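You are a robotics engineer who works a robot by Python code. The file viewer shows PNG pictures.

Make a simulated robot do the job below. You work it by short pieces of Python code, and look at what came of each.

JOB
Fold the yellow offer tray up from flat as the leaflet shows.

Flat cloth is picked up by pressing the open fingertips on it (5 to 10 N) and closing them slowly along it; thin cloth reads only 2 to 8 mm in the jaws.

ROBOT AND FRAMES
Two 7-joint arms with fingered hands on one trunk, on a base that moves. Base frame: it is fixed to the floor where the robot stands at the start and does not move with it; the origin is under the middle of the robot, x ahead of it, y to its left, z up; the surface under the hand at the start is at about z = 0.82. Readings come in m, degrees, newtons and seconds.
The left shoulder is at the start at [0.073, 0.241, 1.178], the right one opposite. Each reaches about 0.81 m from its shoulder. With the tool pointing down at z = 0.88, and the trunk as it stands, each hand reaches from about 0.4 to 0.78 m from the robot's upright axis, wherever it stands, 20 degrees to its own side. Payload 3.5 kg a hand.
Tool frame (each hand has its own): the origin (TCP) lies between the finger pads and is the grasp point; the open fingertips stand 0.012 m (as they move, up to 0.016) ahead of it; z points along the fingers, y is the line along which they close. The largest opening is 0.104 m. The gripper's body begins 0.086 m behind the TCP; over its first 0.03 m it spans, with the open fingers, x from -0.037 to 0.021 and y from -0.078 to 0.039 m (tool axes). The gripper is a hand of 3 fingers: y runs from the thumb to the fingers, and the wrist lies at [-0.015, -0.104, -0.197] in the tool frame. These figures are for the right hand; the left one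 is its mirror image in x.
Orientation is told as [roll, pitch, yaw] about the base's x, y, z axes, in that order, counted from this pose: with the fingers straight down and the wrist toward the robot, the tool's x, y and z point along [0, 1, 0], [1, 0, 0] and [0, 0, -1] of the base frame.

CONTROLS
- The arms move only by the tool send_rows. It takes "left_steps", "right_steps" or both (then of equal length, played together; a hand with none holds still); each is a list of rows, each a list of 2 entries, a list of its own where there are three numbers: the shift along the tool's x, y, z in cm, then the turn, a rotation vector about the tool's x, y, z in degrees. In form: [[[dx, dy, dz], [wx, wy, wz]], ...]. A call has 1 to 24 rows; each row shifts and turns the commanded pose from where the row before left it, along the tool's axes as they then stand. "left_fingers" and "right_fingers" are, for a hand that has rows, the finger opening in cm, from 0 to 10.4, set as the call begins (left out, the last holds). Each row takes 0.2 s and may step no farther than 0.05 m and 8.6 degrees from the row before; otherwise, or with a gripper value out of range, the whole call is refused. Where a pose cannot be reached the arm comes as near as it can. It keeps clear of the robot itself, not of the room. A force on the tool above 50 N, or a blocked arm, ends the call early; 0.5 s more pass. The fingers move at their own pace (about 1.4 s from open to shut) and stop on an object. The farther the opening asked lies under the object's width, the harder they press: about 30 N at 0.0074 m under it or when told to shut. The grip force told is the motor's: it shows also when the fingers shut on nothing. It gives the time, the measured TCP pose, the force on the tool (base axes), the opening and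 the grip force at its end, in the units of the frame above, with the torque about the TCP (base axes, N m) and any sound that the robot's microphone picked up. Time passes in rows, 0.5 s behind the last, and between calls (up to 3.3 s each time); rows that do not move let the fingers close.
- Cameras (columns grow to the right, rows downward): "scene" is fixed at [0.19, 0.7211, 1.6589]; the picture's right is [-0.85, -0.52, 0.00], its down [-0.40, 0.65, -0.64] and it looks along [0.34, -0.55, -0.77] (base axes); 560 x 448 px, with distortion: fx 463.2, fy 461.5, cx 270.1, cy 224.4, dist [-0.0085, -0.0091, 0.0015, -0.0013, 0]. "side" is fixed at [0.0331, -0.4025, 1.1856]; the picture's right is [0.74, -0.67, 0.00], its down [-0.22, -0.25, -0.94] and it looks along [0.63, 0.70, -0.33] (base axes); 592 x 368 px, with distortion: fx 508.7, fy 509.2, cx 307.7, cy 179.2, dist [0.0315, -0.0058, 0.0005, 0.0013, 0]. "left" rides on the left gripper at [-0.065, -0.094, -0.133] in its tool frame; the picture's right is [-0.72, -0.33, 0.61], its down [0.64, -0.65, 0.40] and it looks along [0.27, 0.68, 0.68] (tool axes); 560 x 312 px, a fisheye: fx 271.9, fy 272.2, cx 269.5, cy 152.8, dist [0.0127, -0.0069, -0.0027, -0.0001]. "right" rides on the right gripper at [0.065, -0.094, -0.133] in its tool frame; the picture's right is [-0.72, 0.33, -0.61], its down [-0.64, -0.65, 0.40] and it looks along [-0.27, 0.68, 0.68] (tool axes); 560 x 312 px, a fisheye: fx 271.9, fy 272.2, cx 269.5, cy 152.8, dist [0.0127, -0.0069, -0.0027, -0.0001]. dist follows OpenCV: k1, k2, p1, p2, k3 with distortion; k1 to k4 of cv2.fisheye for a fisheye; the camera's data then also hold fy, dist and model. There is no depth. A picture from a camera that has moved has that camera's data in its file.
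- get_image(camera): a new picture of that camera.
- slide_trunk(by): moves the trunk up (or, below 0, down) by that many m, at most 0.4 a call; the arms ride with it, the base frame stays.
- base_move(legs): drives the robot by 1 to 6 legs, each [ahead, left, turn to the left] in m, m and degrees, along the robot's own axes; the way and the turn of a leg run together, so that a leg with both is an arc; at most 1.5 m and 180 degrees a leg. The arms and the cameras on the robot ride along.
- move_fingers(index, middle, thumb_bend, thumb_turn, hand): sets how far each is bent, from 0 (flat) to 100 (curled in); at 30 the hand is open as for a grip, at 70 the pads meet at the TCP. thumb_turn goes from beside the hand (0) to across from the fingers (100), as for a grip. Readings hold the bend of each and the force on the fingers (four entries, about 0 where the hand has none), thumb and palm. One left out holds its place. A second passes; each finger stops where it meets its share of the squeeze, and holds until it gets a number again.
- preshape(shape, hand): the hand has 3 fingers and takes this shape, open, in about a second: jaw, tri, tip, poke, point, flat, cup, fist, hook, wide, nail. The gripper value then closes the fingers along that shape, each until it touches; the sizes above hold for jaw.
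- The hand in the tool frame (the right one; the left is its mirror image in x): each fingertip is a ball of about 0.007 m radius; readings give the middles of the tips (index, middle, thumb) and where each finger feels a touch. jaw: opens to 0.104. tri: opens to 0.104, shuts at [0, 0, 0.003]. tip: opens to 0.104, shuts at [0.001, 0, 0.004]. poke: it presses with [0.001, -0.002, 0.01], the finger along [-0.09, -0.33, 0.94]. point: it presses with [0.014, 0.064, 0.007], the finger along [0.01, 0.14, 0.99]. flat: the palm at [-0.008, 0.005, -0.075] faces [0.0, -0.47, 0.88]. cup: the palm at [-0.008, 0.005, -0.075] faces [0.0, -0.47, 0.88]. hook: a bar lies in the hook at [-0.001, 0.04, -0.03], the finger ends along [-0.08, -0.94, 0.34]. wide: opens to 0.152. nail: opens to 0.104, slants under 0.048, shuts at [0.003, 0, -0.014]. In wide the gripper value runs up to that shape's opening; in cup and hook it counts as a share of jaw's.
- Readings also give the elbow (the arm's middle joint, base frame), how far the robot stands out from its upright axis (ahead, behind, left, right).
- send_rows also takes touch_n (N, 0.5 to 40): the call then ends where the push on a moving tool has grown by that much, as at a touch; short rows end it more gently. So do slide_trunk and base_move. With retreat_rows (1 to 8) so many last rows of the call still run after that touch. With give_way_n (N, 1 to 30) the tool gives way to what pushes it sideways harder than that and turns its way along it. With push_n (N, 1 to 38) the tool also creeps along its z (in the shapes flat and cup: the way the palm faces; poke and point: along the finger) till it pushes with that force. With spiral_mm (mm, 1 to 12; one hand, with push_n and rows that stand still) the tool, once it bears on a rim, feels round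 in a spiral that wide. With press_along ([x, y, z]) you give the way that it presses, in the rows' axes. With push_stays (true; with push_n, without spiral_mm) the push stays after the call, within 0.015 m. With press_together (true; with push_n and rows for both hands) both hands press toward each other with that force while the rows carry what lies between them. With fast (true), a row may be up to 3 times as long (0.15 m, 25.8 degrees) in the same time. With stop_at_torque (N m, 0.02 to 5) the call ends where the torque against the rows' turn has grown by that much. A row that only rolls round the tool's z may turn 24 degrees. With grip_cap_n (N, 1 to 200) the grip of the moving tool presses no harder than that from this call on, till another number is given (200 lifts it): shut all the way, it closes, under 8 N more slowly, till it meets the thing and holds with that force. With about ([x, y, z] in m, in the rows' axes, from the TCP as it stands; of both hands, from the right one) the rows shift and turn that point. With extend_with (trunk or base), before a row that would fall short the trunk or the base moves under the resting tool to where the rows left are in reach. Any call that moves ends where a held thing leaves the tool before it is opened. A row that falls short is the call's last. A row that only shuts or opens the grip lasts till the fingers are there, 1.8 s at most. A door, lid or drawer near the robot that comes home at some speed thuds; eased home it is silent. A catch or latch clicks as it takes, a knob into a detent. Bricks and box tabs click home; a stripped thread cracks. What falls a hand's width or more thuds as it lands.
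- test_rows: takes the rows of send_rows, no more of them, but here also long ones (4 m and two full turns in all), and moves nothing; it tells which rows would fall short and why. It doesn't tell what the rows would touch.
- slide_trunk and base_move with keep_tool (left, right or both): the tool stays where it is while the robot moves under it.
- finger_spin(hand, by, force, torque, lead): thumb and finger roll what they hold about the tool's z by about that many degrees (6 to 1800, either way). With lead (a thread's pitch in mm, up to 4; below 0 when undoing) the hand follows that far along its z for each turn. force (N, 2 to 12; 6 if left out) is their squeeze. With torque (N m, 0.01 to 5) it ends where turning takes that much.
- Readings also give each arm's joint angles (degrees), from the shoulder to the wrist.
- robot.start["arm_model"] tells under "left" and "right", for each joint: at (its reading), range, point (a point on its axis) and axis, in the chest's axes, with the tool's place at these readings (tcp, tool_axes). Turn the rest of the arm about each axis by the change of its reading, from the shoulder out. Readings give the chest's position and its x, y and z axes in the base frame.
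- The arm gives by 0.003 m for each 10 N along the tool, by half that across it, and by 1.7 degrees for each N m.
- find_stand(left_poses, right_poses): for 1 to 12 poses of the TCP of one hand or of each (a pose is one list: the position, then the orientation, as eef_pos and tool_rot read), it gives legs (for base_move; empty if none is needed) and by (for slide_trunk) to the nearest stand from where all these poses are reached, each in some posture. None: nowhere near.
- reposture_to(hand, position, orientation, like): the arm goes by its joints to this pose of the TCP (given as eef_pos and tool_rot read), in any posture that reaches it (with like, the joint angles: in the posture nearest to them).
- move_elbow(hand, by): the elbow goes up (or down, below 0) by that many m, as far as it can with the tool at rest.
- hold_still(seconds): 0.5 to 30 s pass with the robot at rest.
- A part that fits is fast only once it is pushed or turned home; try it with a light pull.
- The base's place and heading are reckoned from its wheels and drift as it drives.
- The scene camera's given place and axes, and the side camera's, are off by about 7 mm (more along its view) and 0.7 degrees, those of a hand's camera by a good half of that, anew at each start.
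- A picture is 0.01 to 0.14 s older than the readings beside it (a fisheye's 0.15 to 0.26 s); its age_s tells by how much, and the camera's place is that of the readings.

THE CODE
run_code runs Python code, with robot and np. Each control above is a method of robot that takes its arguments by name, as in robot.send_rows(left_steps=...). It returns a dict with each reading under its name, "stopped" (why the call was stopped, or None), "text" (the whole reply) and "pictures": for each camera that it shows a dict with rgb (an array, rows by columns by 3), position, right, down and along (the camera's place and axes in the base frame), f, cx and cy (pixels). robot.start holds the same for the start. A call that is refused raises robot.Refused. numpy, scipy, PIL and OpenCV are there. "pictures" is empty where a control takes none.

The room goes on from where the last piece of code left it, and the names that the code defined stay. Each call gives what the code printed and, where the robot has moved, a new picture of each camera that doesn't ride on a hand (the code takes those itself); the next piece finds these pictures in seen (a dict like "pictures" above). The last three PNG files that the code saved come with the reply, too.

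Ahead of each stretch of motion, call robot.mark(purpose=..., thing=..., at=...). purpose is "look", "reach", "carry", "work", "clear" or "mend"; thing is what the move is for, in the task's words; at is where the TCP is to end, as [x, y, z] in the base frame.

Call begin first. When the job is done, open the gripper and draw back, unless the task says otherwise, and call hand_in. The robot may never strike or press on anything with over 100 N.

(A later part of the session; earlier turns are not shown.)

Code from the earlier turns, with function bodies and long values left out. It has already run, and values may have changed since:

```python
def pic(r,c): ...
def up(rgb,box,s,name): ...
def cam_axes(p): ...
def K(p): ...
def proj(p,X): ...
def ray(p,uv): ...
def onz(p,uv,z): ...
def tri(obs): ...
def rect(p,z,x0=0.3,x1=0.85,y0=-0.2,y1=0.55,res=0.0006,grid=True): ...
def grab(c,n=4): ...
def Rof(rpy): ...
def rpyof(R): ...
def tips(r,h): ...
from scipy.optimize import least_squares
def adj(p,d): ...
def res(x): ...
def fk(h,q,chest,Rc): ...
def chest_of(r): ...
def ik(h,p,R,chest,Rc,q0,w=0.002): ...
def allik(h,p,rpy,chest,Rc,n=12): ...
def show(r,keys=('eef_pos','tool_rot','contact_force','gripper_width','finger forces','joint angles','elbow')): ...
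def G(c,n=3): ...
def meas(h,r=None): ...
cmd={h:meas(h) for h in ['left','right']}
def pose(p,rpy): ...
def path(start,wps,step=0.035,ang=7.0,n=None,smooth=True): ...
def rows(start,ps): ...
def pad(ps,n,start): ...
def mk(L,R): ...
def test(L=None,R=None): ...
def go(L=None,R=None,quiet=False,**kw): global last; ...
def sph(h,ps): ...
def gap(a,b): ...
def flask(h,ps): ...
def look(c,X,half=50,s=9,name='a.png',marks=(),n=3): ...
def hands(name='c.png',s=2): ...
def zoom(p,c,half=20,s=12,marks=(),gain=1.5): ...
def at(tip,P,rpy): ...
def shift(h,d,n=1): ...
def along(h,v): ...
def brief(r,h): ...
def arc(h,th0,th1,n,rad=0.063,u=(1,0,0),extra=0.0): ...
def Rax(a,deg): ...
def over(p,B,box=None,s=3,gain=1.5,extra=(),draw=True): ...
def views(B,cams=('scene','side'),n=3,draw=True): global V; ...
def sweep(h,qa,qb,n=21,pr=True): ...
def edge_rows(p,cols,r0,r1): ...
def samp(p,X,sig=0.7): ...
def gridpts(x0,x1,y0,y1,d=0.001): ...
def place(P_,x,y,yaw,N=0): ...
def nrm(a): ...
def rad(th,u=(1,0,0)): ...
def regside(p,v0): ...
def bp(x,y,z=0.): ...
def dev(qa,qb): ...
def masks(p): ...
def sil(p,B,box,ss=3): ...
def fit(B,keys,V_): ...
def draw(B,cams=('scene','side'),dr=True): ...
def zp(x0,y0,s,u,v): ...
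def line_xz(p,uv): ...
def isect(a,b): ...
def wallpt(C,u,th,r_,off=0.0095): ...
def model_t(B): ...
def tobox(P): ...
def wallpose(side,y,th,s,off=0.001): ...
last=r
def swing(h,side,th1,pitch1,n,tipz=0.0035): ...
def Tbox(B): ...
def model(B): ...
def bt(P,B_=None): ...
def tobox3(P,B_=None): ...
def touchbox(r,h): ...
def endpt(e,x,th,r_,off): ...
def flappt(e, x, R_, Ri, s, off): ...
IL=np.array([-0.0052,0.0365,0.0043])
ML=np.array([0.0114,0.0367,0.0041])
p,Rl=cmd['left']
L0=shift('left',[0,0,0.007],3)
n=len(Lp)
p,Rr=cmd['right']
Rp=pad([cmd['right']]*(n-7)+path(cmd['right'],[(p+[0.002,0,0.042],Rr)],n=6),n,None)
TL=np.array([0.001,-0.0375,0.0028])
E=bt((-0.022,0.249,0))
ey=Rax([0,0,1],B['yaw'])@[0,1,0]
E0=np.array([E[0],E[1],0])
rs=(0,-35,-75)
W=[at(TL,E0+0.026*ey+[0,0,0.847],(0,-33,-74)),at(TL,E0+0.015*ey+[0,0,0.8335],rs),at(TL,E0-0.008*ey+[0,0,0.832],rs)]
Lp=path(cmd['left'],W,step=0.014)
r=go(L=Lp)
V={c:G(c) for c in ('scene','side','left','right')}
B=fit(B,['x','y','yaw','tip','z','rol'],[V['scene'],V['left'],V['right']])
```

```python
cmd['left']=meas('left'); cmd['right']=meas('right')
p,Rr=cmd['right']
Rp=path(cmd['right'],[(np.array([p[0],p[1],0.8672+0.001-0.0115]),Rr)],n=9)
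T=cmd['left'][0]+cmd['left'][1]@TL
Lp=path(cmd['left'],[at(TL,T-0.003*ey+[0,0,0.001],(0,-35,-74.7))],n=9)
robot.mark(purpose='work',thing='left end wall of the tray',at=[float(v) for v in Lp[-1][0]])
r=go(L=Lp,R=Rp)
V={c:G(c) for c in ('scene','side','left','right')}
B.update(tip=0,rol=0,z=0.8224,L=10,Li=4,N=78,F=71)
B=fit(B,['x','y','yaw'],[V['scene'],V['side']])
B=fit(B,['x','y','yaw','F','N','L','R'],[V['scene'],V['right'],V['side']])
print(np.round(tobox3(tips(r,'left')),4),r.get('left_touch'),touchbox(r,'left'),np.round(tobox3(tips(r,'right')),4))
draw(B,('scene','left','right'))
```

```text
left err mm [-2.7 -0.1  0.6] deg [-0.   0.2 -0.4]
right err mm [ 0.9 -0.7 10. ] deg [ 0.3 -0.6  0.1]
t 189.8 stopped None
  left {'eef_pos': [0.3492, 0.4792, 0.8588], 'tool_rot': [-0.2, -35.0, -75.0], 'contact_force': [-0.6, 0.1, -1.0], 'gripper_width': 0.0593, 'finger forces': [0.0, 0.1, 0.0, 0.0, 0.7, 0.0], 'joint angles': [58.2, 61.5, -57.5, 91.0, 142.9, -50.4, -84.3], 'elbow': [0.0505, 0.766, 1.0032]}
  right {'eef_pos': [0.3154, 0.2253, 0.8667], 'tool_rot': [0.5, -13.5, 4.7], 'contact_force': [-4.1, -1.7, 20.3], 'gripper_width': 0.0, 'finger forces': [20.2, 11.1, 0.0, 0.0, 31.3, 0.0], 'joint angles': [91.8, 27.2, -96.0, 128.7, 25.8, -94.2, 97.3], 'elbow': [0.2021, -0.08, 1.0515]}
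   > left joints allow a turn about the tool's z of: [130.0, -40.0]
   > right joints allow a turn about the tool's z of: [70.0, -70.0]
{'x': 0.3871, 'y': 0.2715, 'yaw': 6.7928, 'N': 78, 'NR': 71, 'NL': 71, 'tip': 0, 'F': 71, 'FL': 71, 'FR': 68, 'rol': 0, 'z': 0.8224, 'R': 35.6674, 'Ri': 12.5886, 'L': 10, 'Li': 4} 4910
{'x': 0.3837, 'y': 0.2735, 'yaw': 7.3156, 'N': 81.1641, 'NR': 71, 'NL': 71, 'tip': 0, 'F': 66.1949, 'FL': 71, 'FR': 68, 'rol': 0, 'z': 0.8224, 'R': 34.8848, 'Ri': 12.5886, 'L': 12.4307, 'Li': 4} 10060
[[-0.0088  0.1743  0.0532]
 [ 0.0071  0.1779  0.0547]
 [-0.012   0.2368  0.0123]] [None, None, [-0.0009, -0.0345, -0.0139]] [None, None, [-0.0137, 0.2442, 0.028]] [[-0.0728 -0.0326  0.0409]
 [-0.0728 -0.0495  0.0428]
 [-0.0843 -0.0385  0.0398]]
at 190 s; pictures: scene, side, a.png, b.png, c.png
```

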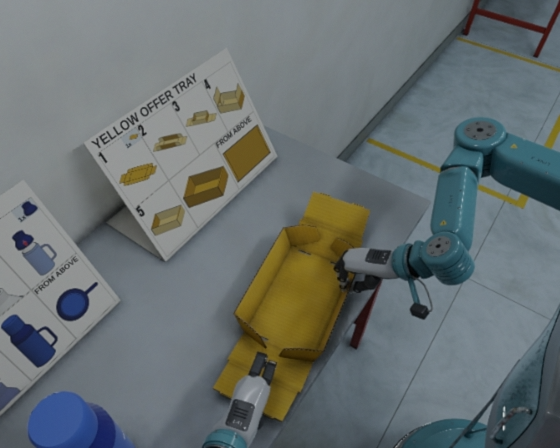

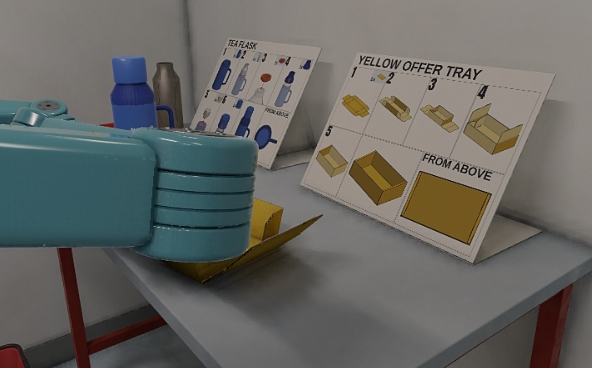

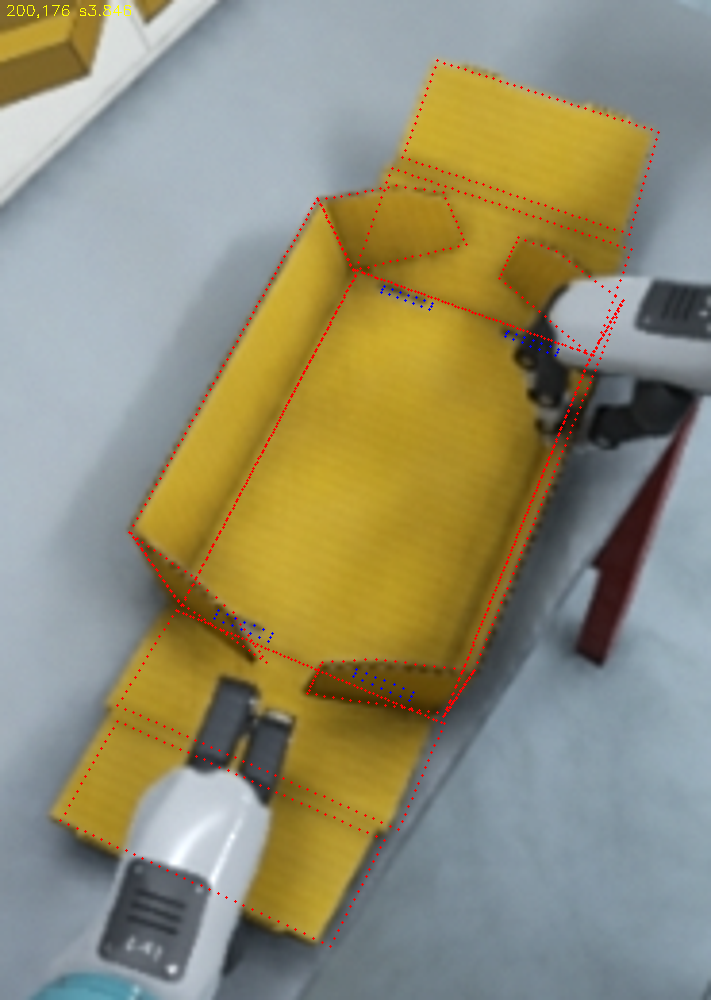

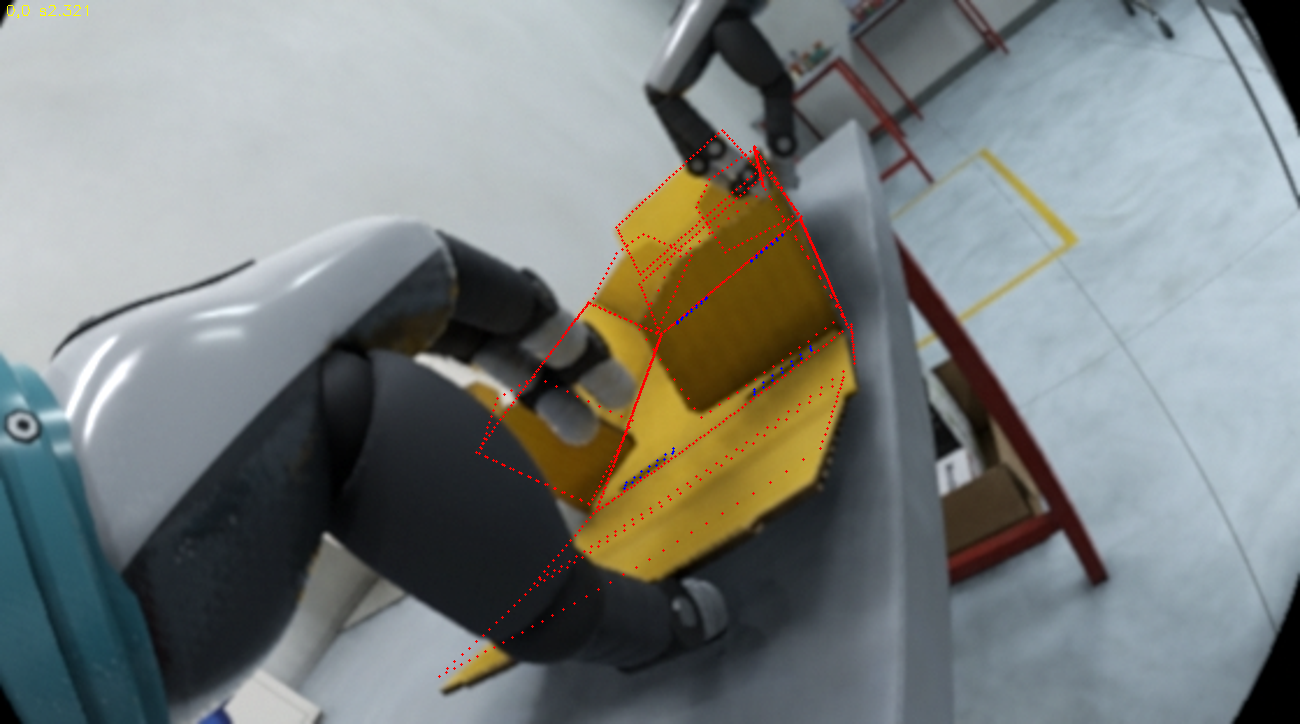

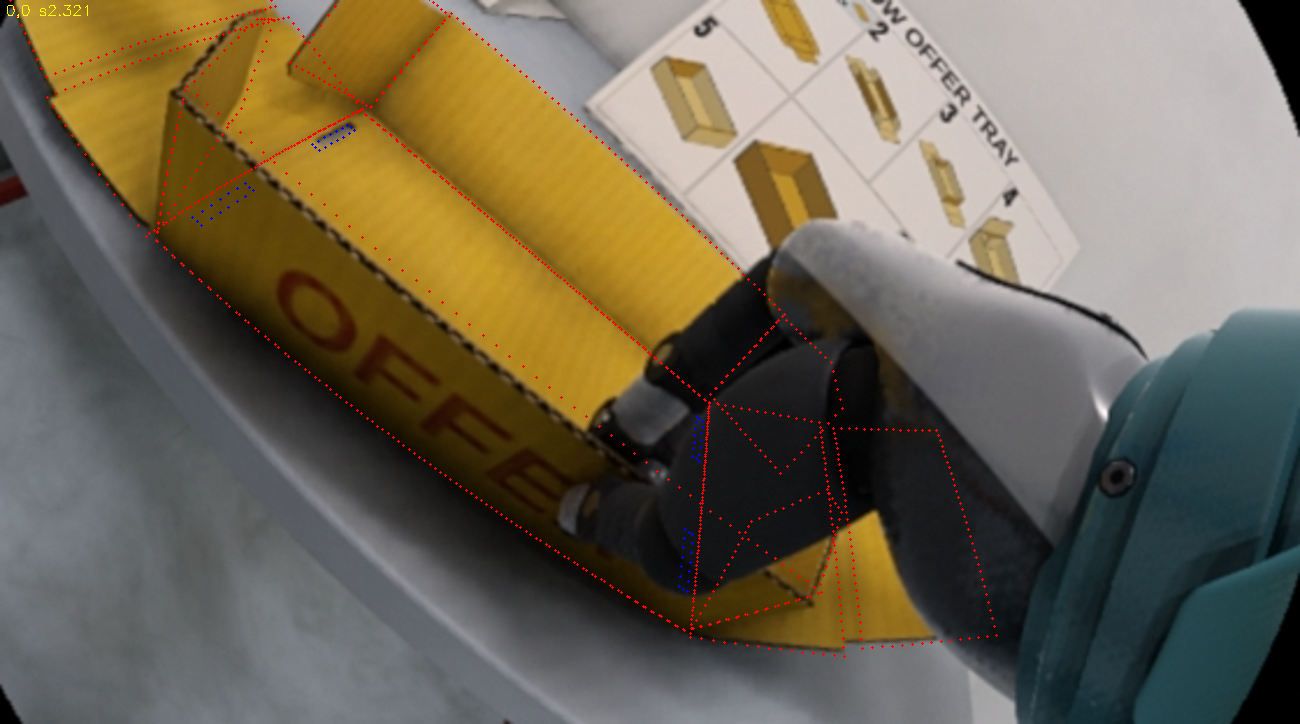

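```python
V['scene']=G('scene',6)
B.update(x=0.388,y=0.2715,yaw=6.5,F=70,N=79,L=10,Li=4)
B=fit(B,['x','y','yaw','F','N','L'],[V['scene']])
B=fit(B,['x','y','yaw','F','N','L','R','Ri'],[V['scene'],V['side']])
print(np.round(tobox3(tips(r,'left')),4),touchbox(r,'left'),np.round(tobox3(tips(r,'right')),4),touchbox(r,'right'))
draw(B,('scene','left','side'))
```

```text
{'x': 0.3876, 'y': 0.2737, 'yaw': 6.9945, 'N': 76.4455, 'NR': 71, 'NL': 71, 'tip': 0, 'F': 71.6625, 'FL': 71, 'FR': 68, 'rol': 0, 'z': 0.8224, 'R': 34.8848, 'Ri': 12.5886, 'L': 12.7515, 'Li': 4} 2909
{'x': 0.3873, 'y': 0.2736, 'yaw': 7.0944, 'N': 77.2871, 'NR': 71, 'NL': 71, 'tip': 0, 'F': 71.4618, 'FL': 71, 'FR': 68, 'rol': 0, 'z': 0.8224, 'R': 34.1611, 'Ri': 13.6983, 'L': 15.476, 'Li': 4} 4857
[[-0.0131  0.1746  0.0532]
 [ 0.0028  0.1783  0.0547]
 [-0.0165  0.2371  0.0123]] [None, None, [-0.0182, 0.2445, 0.028]] [[-0.0762 -0.0326  0.0409]
 [-0.0762 -0.0494  0.0428]
 [-0.0877 -0.0385  0.0398]] [[-0.0796, -0.0331, 0.0406], [-0.08, -0.0492, 0.0415], [-0.0829, -0.0386, 0.0412]]
at 190 s; pictures: a.png, b.png, c.png
```

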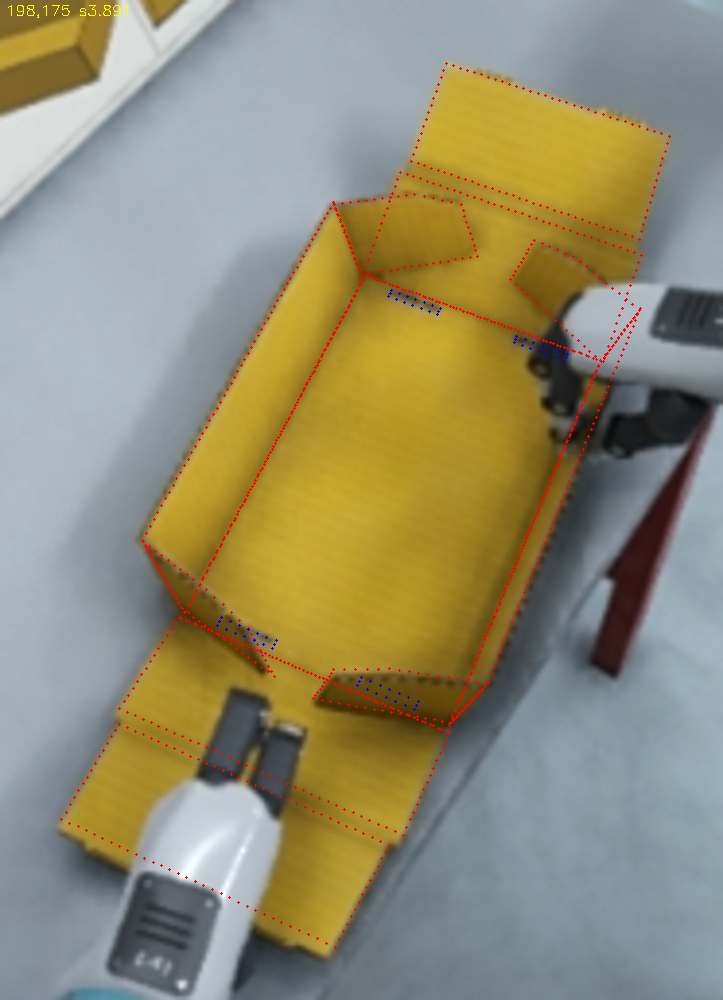

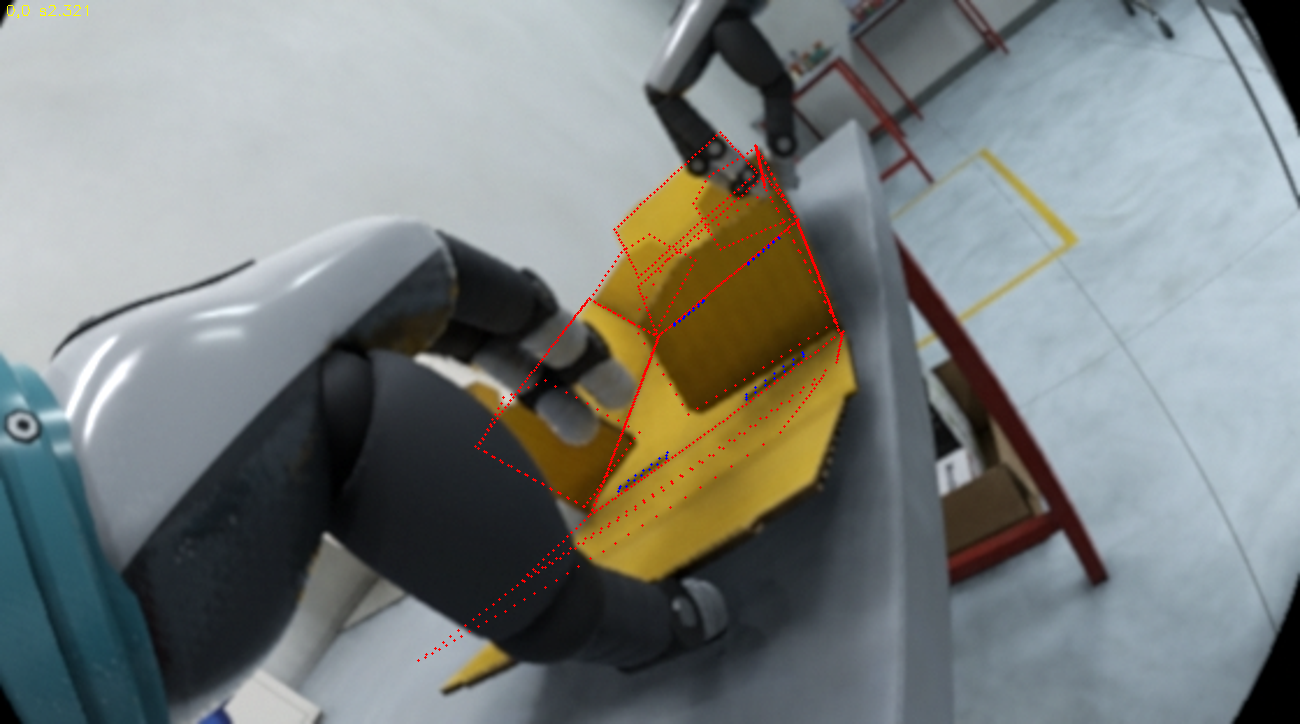

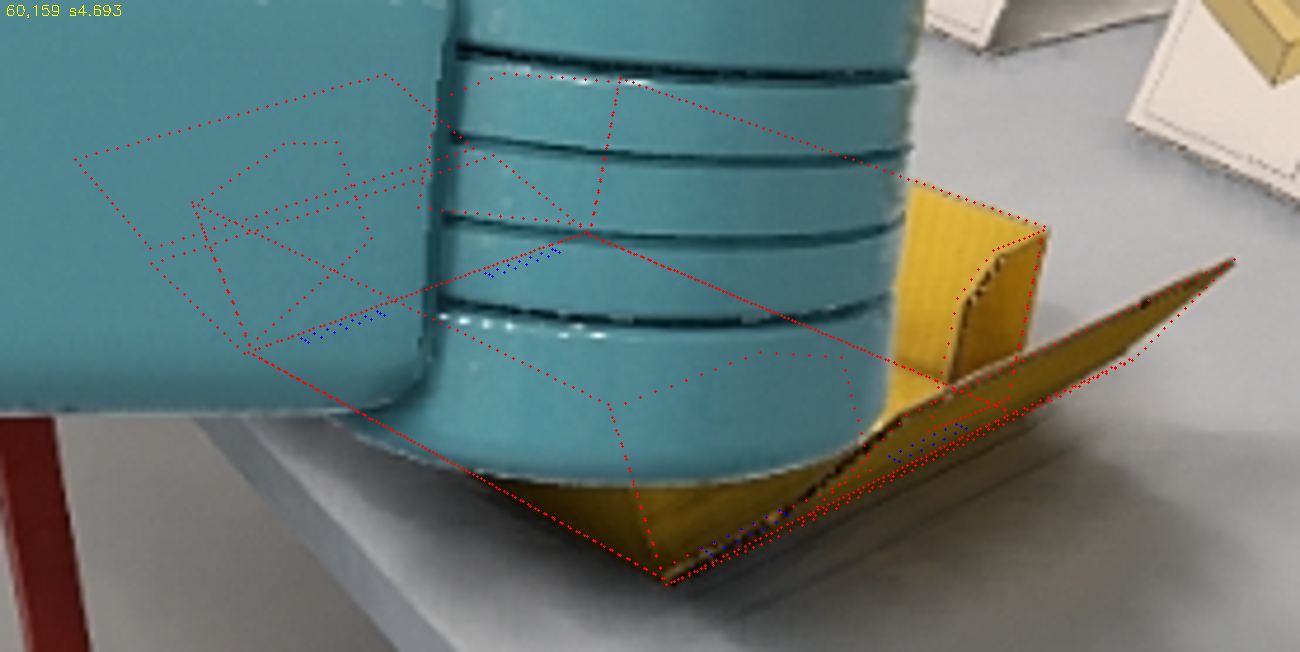

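```python
B.update(x=0.3875,y=0.2730,yaw=7.0,L=10,Li=4)
TL=np.array([0.0,-0.037,0.0028]); FC=(IL+ML)/2
def lp(x,R_,psi,pt,yw,s=0.049,off=0.0095,roll=0): return at(TL,flappt(1,x,R_,psi,s,off),(roll,pt,B['yaw']+yw))
KA=[(-0.016,21,10,-35,-80,0.048,0.013),(-0.014,37,15,-32,-76,0.048,0.0115),(-0.008,55,20,-26,-70),(0.002,72,26,-18,-58),(0.014,86,32,-8,-43),(0.024,92,45,4,-26)]
KB=[(0.032,92,62,17,-10),(0.036,92,78,25,3)]
KC=[(0.028,91,90,21,20),(0.029,90,104,14,37),(0.029,90,118,6,50),(0.020,90,140,-2,41)]
ch,Rc=chest_of(last); ql=np.array(last['left_joint angles'])
cmd['right']=meas('right'); HR=swing('right',-1,86,-3.5,5)[-1]
for k in KA+KB+KC:
    P=lp(*k); ql,e1,e2=ik('left',P[0],P[1],ch,Rc,ql)
    print(k[:5],np.round(ql),round(e1,4),gap(P,HR),'T',np.round(tobox3(P[0]+P[1]@TL),3),'I',np.round(tobox3(P[0]+P[1]@IL),3),'M',np.round(tobox3(P[0]+P[1]@ML),3))
cmd['left']=meas('left')
test(L=[lp(*k) for k in KA+KB+KC])
```

```text
s 0.0423 th0 82.4
(-0.016, 21, 10, -35, -80) [ 61.  63. -58.  95. 141. -47. -78.] 0.0 (np.float64(0.206), (8, 5)) T [-0.016  0.232  0.04 ] I [-0.011  0.171  0.081] M [0.006 0.174 0.081]
(-0.014, 37, 15, -32, -76) [ 69.  64. -62. 102. 132. -41. -62.] 0.0 (np.float64(0.19), (8, 5)) T [-0.014  0.213  0.074] I [-0.004  0.15   0.112] M [0.012 0.154 0.112]
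(-0.008, 55, 20, -26, -70) [ 82.  61. -69. 107. 110. -37. -33.] 0.0 (np.float64(0.163), (8, 0)) T [-0.008  0.18   0.104] I [0.01  0.115 0.135] M [0.026 0.121 0.135]
(0.002, 72, 26, -18, -58) [ 88.  51. -71. 110.  79. -45.   6.] 0.0 (np.float64(0.134), (5, 5)) T [0.002 0.141 0.118] I [0.035 0.078 0.139] M [0.049 0.087 0.14 ]
(0.014, 86, 32, -8, -43) [ 94.  39. -75. 104.  64. -61.  31.] 0.0 (np.float64(0.09), (5, 5)) T [0.014 0.106 0.119] I [0.064 0.053 0.127] M [0.075 0.065 0.128]
(0.024, 92, 45, 4, -26) [ 98.  26. -79.  90.  64. -76.  45.] 0.0 (np.float64(0.081), (5, 2)) T [0.024 0.083 0.111] I [0.088 0.046 0.104] M [0.095 0.061 0.104]
(0.032, 92, 62, 17, -10) [ 99.  16. -79.  71.  69. -85.  50.] 0.0 (np.float64(0.087), (5, 0)) T [0.032 0.072 0.1  ] I [0.1   0.054 0.077] M [0.103 0.071 0.077]
(0.036, 92, 78, 25, 3) [ 98.  11. -79.  58.  71. -90.  56.] 0.0 (np.float64(0.099), (5, 0)) T [0.036 0.064 0.087] I [0.102 0.062 0.055] M [0.102 0.079 0.055]
(0.028, 91, 90, 21, 20) [ 97.  14. -80.  69.  66. -93.  79.] 0.0 (np.float64(0.093), (5, 0)) T [0.028 0.062 0.077] I [0.094 0.08  0.05 ] M [0.088 0.096 0.05 ]
(0.029, 90, 104, 14, 37) [ 96.  15. -82.  75.  60. -99. 101.] 0.0 (np.float64(0.087), (5, 0)) T [0.029 0.062 0.066] I [0.089 0.1   0.046] M [0.079 0.114 0.046]
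(0.029, 90, 118, 6, 50) [  96.   12.  -85.   76.   55. -107.  116.] 0.0 (np.float64(0.064), (4, 1)) T [0.029 0.063 0.053] I [0.08  0.116 0.044] M [0.067 0.127 0.044]
(0.02, 90, 140, -2, 41) [  96.   13.  -91.   85.   49. -105.  115.] 0.0 (np.float64(0.028), (4, 1)) T [0.02  0.072 0.035] I [0.079 0.116 0.036] M [0.068 0.129 0.036]
every row is in reach
left fingertips at the last pose, as now bent (base frame): [[0.453, 0.4, 0.858], [0.441, 0.411, 0.858], [0.399, 0.348, 0.856]]
at 190 s; pictures: scene, side
```

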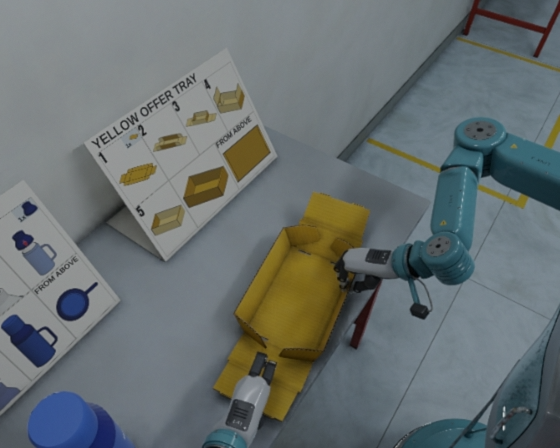

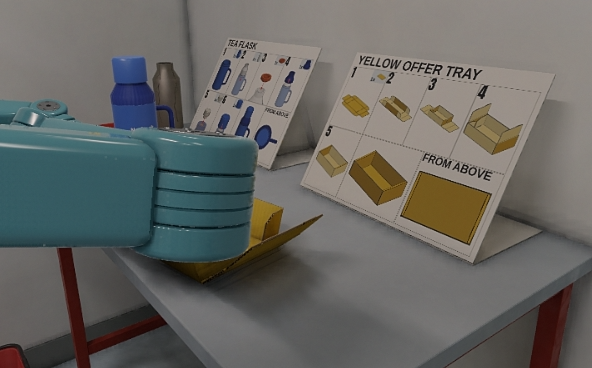

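```python
cmd['left']=meas('left'); cmd['right']=meas('right')
Lp=path(cmd['left'],[lp(*k) for k in KA],step=0.013,ang=6)
n=len(Lp); print(n)
Rp=[cmd['right']]*(n-9)+swing('right',-1,92.5,-5.5,6); Rp=pad(Rp,n,None)
print(np.round([tobox3(a[0]+a[1]@TL) for a in Lp],3)[[n-9,n-4]])
robot.mark(purpose='work',thing='left end wall of the tray',at=[float(v) for v in Lp[-1][0]])
r=go(L=Lp,R=Rp)
V={c:G(c) for c in ('scene','side','left','right')}
B.update(L=92,Li=45,N=87,NL=92,FL=98,F=70,R=25)
print(np.round(tobox3(tips(r,'left')),4),touchbox(r,'left'),np.round(tobox3(tips(r,'right')),4),touchbox(r,'right'))
draw(B,('scene','left','right'))
```

```text
21
s 0.0423 th0 82.4
[[0.    0.147 0.117]
 [0.017 0.099 0.118]]
left err mm [0.8 2.  0.8] deg [ 0.1 -0.  -0. ]
right err mm [ 0.2  0.2 -0.3] deg [-0.   0.1 -0.1]
t 194.5 stopped None
  left {'eef_pos': [0.4371, 0.3483, 0.9343], 'tool_rot': [0.1, 4.0, -19.0], 'contact_force': [-0.2, 1.4, 1.3], 'gripper_width': 0.0598, 'finger forces': [0.0, 0.0, 0.0, 0.0, 2.6, 0.0], 'joint angles': [105.0, 27.1, -87.9, 90.2, 68.7, -70.0, 47.2], 'elbow': [0.2047, 0.6255, 1.12]}
  right {'eef_pos': [0.3234, 0.2265, 0.8668], 'tool_rot': [0.0, -5.4, 4.6], 'contact_force': [-2.6, -1.9, 17.2], 'gripper_width': 0.0, 'finger forces': [21.8, 9.0, 0.1, 0.0, 30.0, 0.1], 'joint angles': [93.8, 26.8, -92.7, 122.7, 37.6, -90.4, 92.5], 'elbow': [0.208, -0.0794, 1.0622]}
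   > left joints allow a turn about the tool's z of: [90.0, -110.0]
   > right joints allow a turn about the tool's z of: [90.0, -210.0]
[[0.0891 0.0478 0.1037]
 [0.0961 0.0625 0.1059]
 [0.0236 0.0863 0.112 ]] [None, None, [0.0239, 0.0813, 0.108]] [[-0.0687 -0.0319  0.0408]
 [-0.0698 -0.0482  0.0417]
 [-0.0802 -0.0378  0.0415]] [[-0.0726, -0.0317, 0.0413], [-0.0739, -0.0485, 0.0418], [-0.0765, -0.0382, 0.0438]]
at 195 s; pictures: scene, side, a.png, b.png, c.png
```

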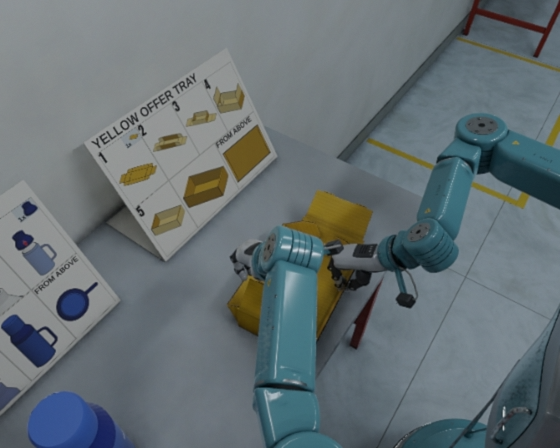

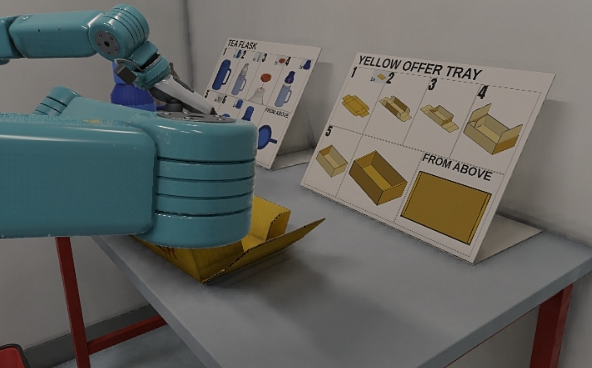

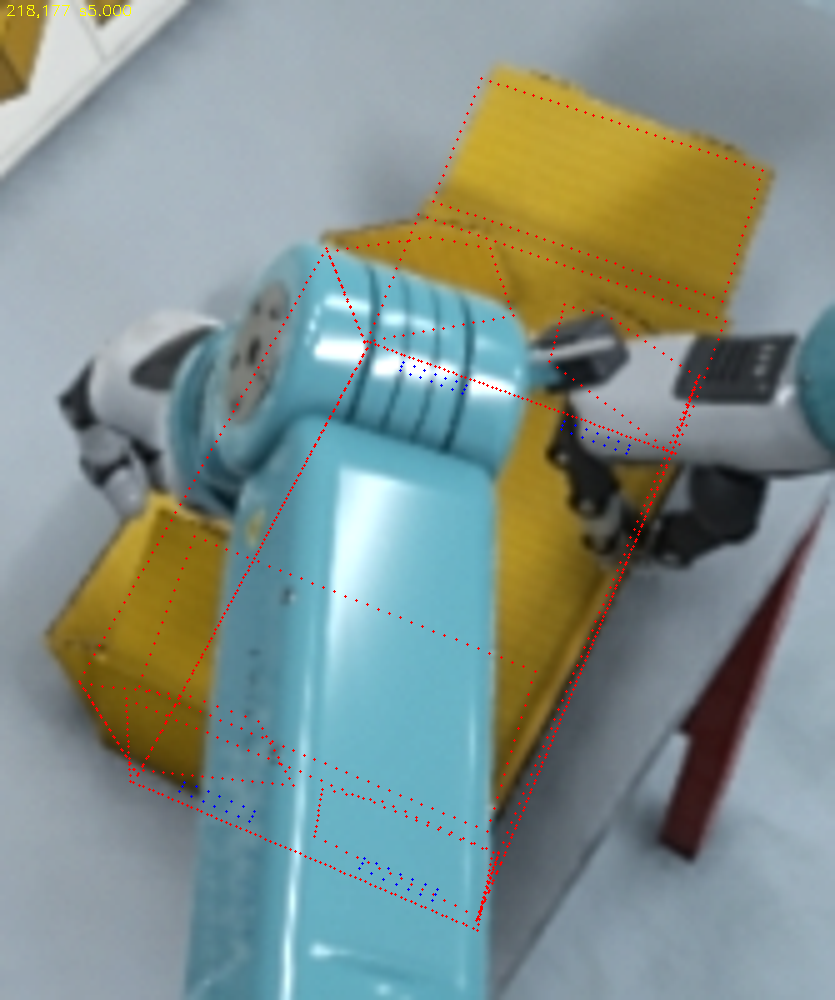

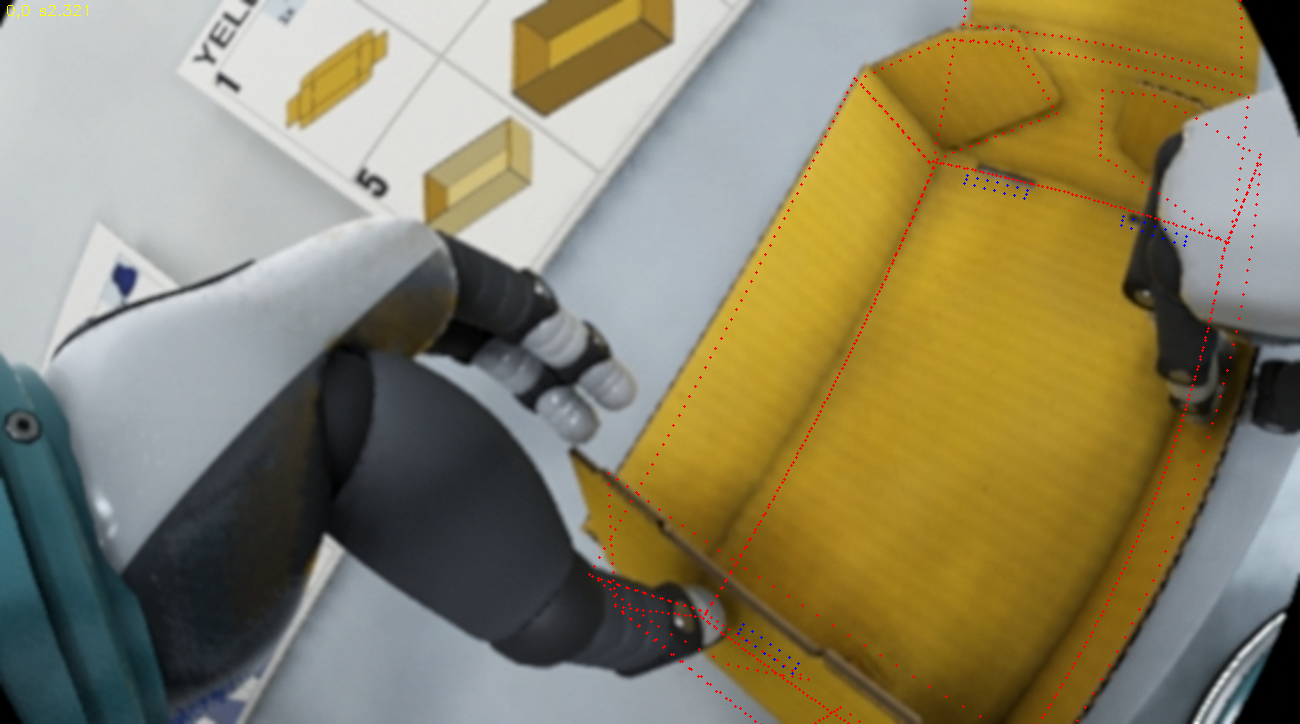

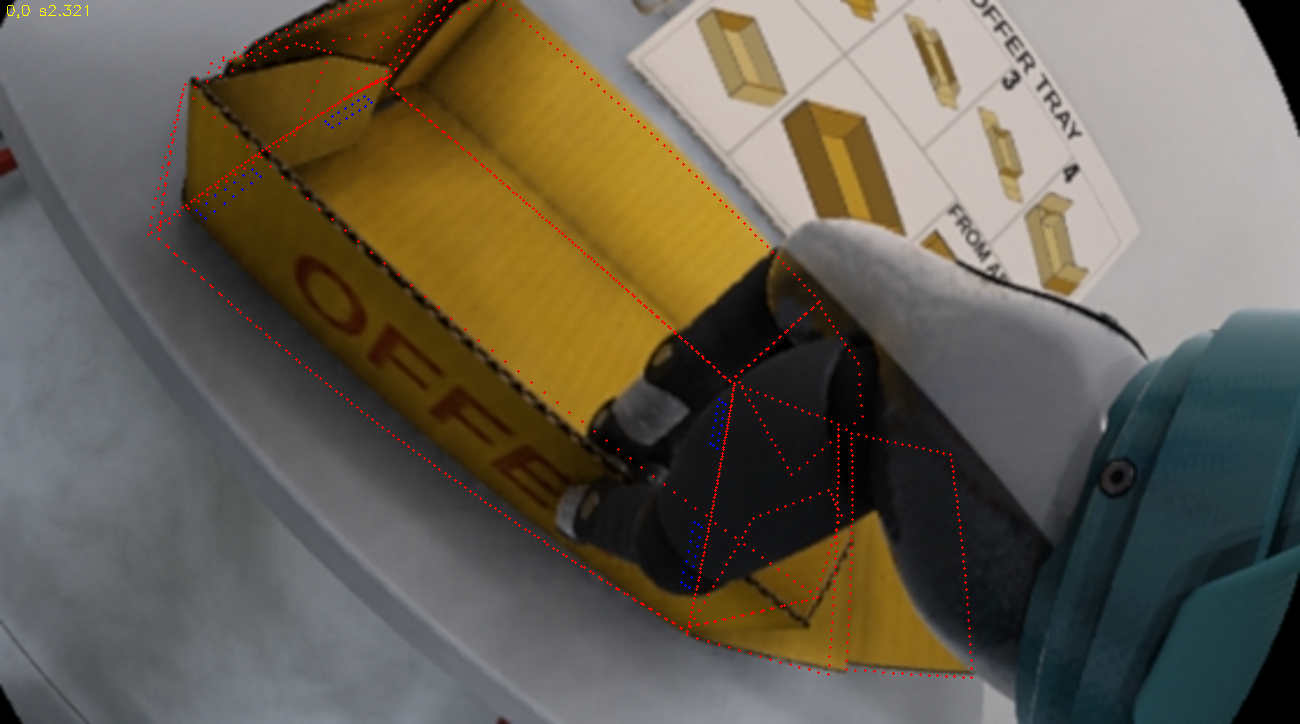

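```python
V['scene']=G('scene',6)
B.update(x=0.391,y=0.268,yaw=2.0,R=30,Ri=13,L=90,Li=40,N=86,F=68,tip=0,rol=0)
B=fit(B,['x','y','yaw','tip','F','R'],[V['scene'],V['side']])
B=fit(B,['x','y','yaw','tip','rol','F','N','R','L','Li'],[V['scene'],V['side'],V['left']])
print(np.round(tobox3(tips(r,'left')),4),touchbox(r,'left'),np.round(tobox3(tips(r,'right')),4),touchbox(r,'right'))
draw(B,('scene','left','right'))
```

```text
{'x': 0.3929, 'y': 0.2687, 'yaw': 3.7729, 'N': 86, 'NR': 71, 'NL': 92, 'tip': -1.1685, 'F': 63.6461, 'FL': 98, 'FR': 68, 'rol': 0, 'z': 0.8224, 'R': 35.2511, 'Ri': 13, 'L': 90, 'Li': 40} 3463
{'x': 0.3913, 'y': 0.2679, 'yaw': 5.067, 'N': 80.1825, 'NR': 71, 'NL': 92, 'tip': -0.0283, 'F': 65.5338, 'FL': 98, 'FR': 68, 'rol': 2.1699, 'z': 0.8224, 'R': 38.4325, 'Ri': 13, 'L': 91.2875, 'Li': 34.139} 10479
[[0.084  0.0601 0.1016]
 [0.0905 0.075  0.1032]
 [0.0173 0.0967 0.1085]] [None, None, [0.0177, 0.0915, 0.1047]] [[-0.0709 -0.0272  0.0419]
 [-0.0715 -0.0435  0.0434]
 [-0.0823 -0.0335  0.0427]] [[-0.0749, -0.0271, 0.0424], [-0.0756, -0.0439, 0.0435], [-0.0785, -0.0337, 0.0451]]
at 195 s; pictures: a.png, b.png, c.png
```

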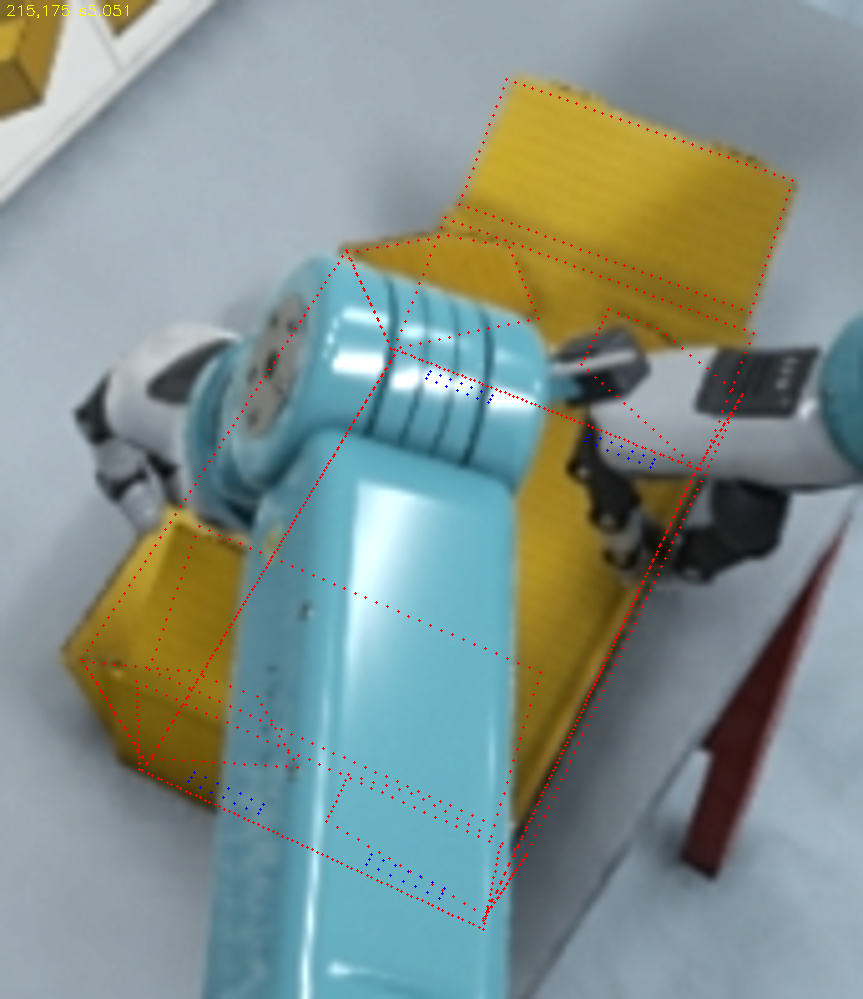

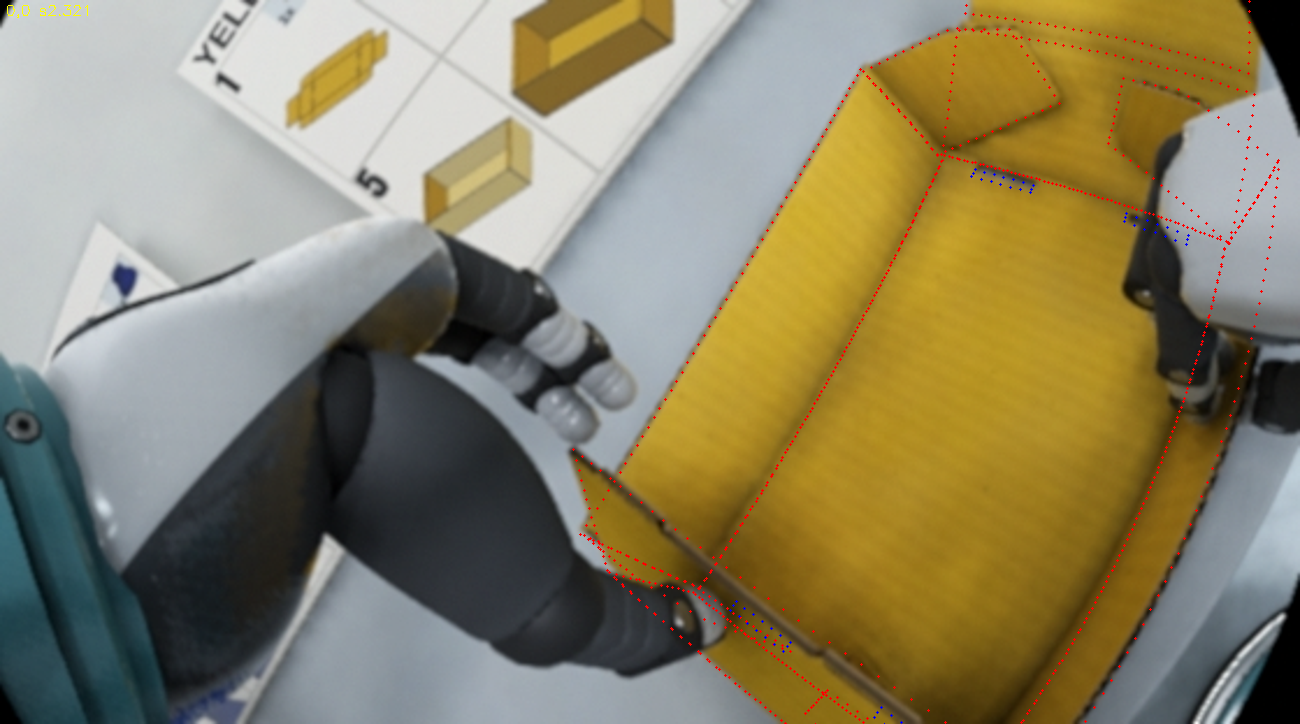

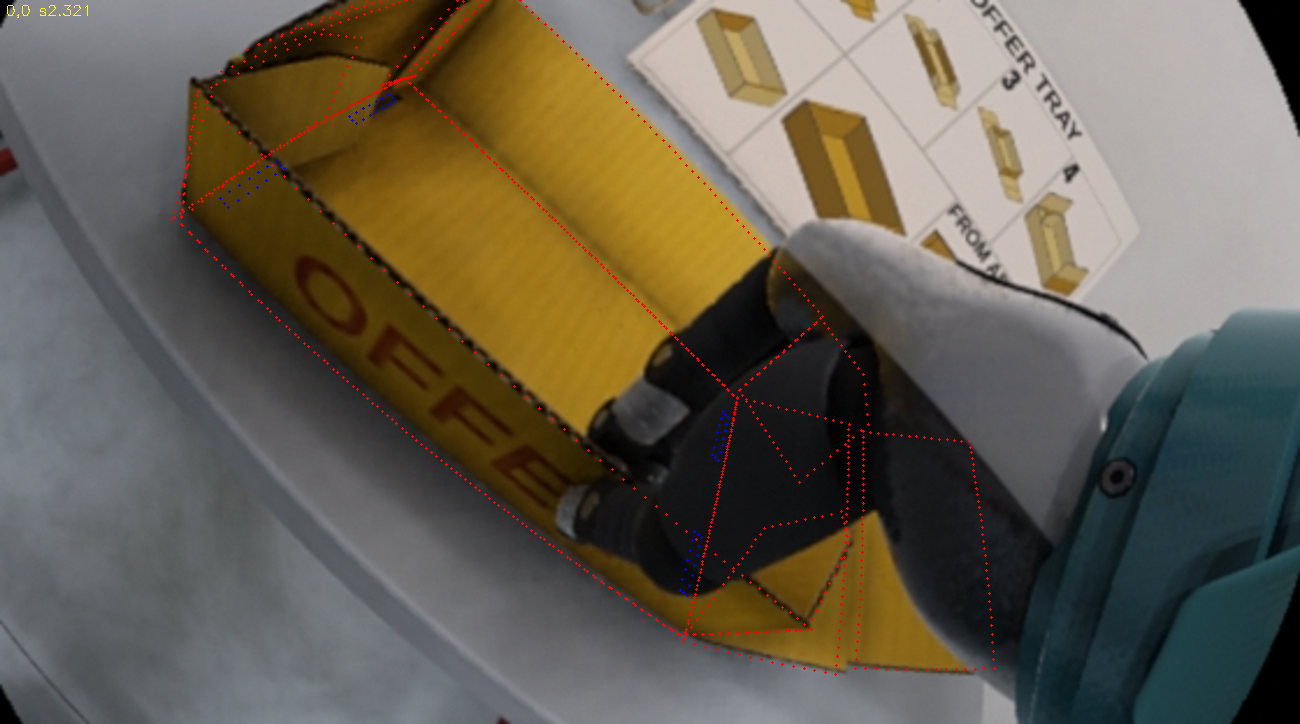

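```python
def px(u,v,ox=0,oy=0,s=2.3214): return np.array([u/s-0.5+ox,v/s-0.5+oy])
def kp(B,name):
    M=model(B); k,i=name
    return M[k].mean(0) if i=='c' else M[k][i]
def kfit(B,keys,obs,prior={},w={'scene':1,'side':1,'left':0.6,'right':0.6},extra=None):
    sc=np.array([0.001 if k in 'xyz' else 1. for k in keys]); v0=np.array([B.get(k,0.) for k in keys],float)
    def mkB(v): Bq=dict(B); Bq.update(zip(keys,v0+v*sc)); return Bq
    def f(v):
        Bq=mkB(v); M=model(Bq); e=[w[c]*(proj(V[c],(M[k].mean(0) if i=='c' else M[k][i]))-uv) for c,(k,i),uv in obs]
        e.append(np.array([(Bq[k]-m)/s_ for k,(m,s_) in prior.items()]))
        if extra: e.append(np.atleast_1d(extra(Bq)))
        return np.concatenate([np.ravel(a) for a in e])
    s=least_squares(f,np.zeros(len(keys)),loss='soft_l1'); Bq=mkB(s.x); Bq={k:round(float(v),4) for k,v in Bq.items()}
    for c,nm,uv in obs: print(c,nm,np.round(proj(V[c],kp(Bq,nm))-uv,1))
    print(Bq); return Bq
S=lambda u,v:px(u,v,215,175,5.051)
obs=[('scene',('Ri',2),S(517,70)),('scene',('Ri',3),S(797,178)),('scene',('F',1),S(340,247)),('scene',('F',2),S(64,652)),('scene',('floor',2),S(124,758)),('scene',('Li',2),S(172,510)),
('left',('F',1),px(865,68)),('left',('floor',1),px(945,150)),('left',('Li',2),px(572,452)),('left',('L',2),px(587,527)),('left',('sR1','c'),px(1005,175)),('left',('FR',4),px(1060,103)),
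('right',('N',2),px(196,80)),('right',('floor',3),px(188,203)),('right',('floor',2),px(425,85))]
B=kfit(B,['x','y','yaw','tip','rol','z','F','N','R','Ri','L','Li','FR'],obs,prior={'z':(0.8224,0.002),'Ri':(13,2),'tip':(0,3),'rol':(0,3)})
print(np.round(tobox3(tips(r,'left')),4),touchbox(r,'left'),np.round(tobox3(tips(r,'right')),4),touchbox(r,'right'))
draw(B,('scene','left','right'))
```

```text
scene ('Ri', 2) [-0.4  1. ]
scene ('Ri', 3) [0.1 0.6]
scene ('F', 1) [ 1.7 -0.5]
scene ('F', 2) [-0.6 -0.4]
scene ('floor', 2) [-0.1  0.4]
scene ('Li', 2) [0.3 2.6]
left ('F', 1) [-1.3 -1.9]
left ('floor', 1) [ 0.8 -0.3]
left ('Li', 2) [-1.  -7.6]
left ('L', 2) [ 4.6 13.1]
left ('sR1', 'c') [-1.   0.4]
left ('FR', 4) [0.4 0. ]
right ('N', 2) [0.5 0.8]
right ('floor', 3) [ 1.1 -1. ]
right ('floor', 2) [-4.1 -0.1]
{'x': 0.3967, 'y': 0.2684, 'yaw': 2.3916, 'N': 74.1485, 'NR': 71.0, 'NL': 92.0, 'tip': -1.2711, 'F': 66.4194, 'FL': 98.0, 'FR': 69.4257, 'rol': 0.4465, 'z': 0.8231, 'R': 37.3784, 'Ri': 12.7339, 'L': 89.2993, 'Li': 40.6087}
[[0.0736 0.0606 0.1058]
 [0.0794 0.0758 0.1079]
 [0.0051 0.0938 0.1123]] [None, None, [0.0059, 0.0888, 0.1084]] [[-0.0758 -0.032   0.0403]
 [-0.0757 -0.0484  0.0413]
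 [-0.0869 -0.0388  0.0407]] [[-0.0798, -0.0321, 0.0407], [-0.0797, -0.0489, 0.0413], [-0.0831, -0.0389, 0.0432]]
at 195 s; pictures: a.png, b.png, c.png
```

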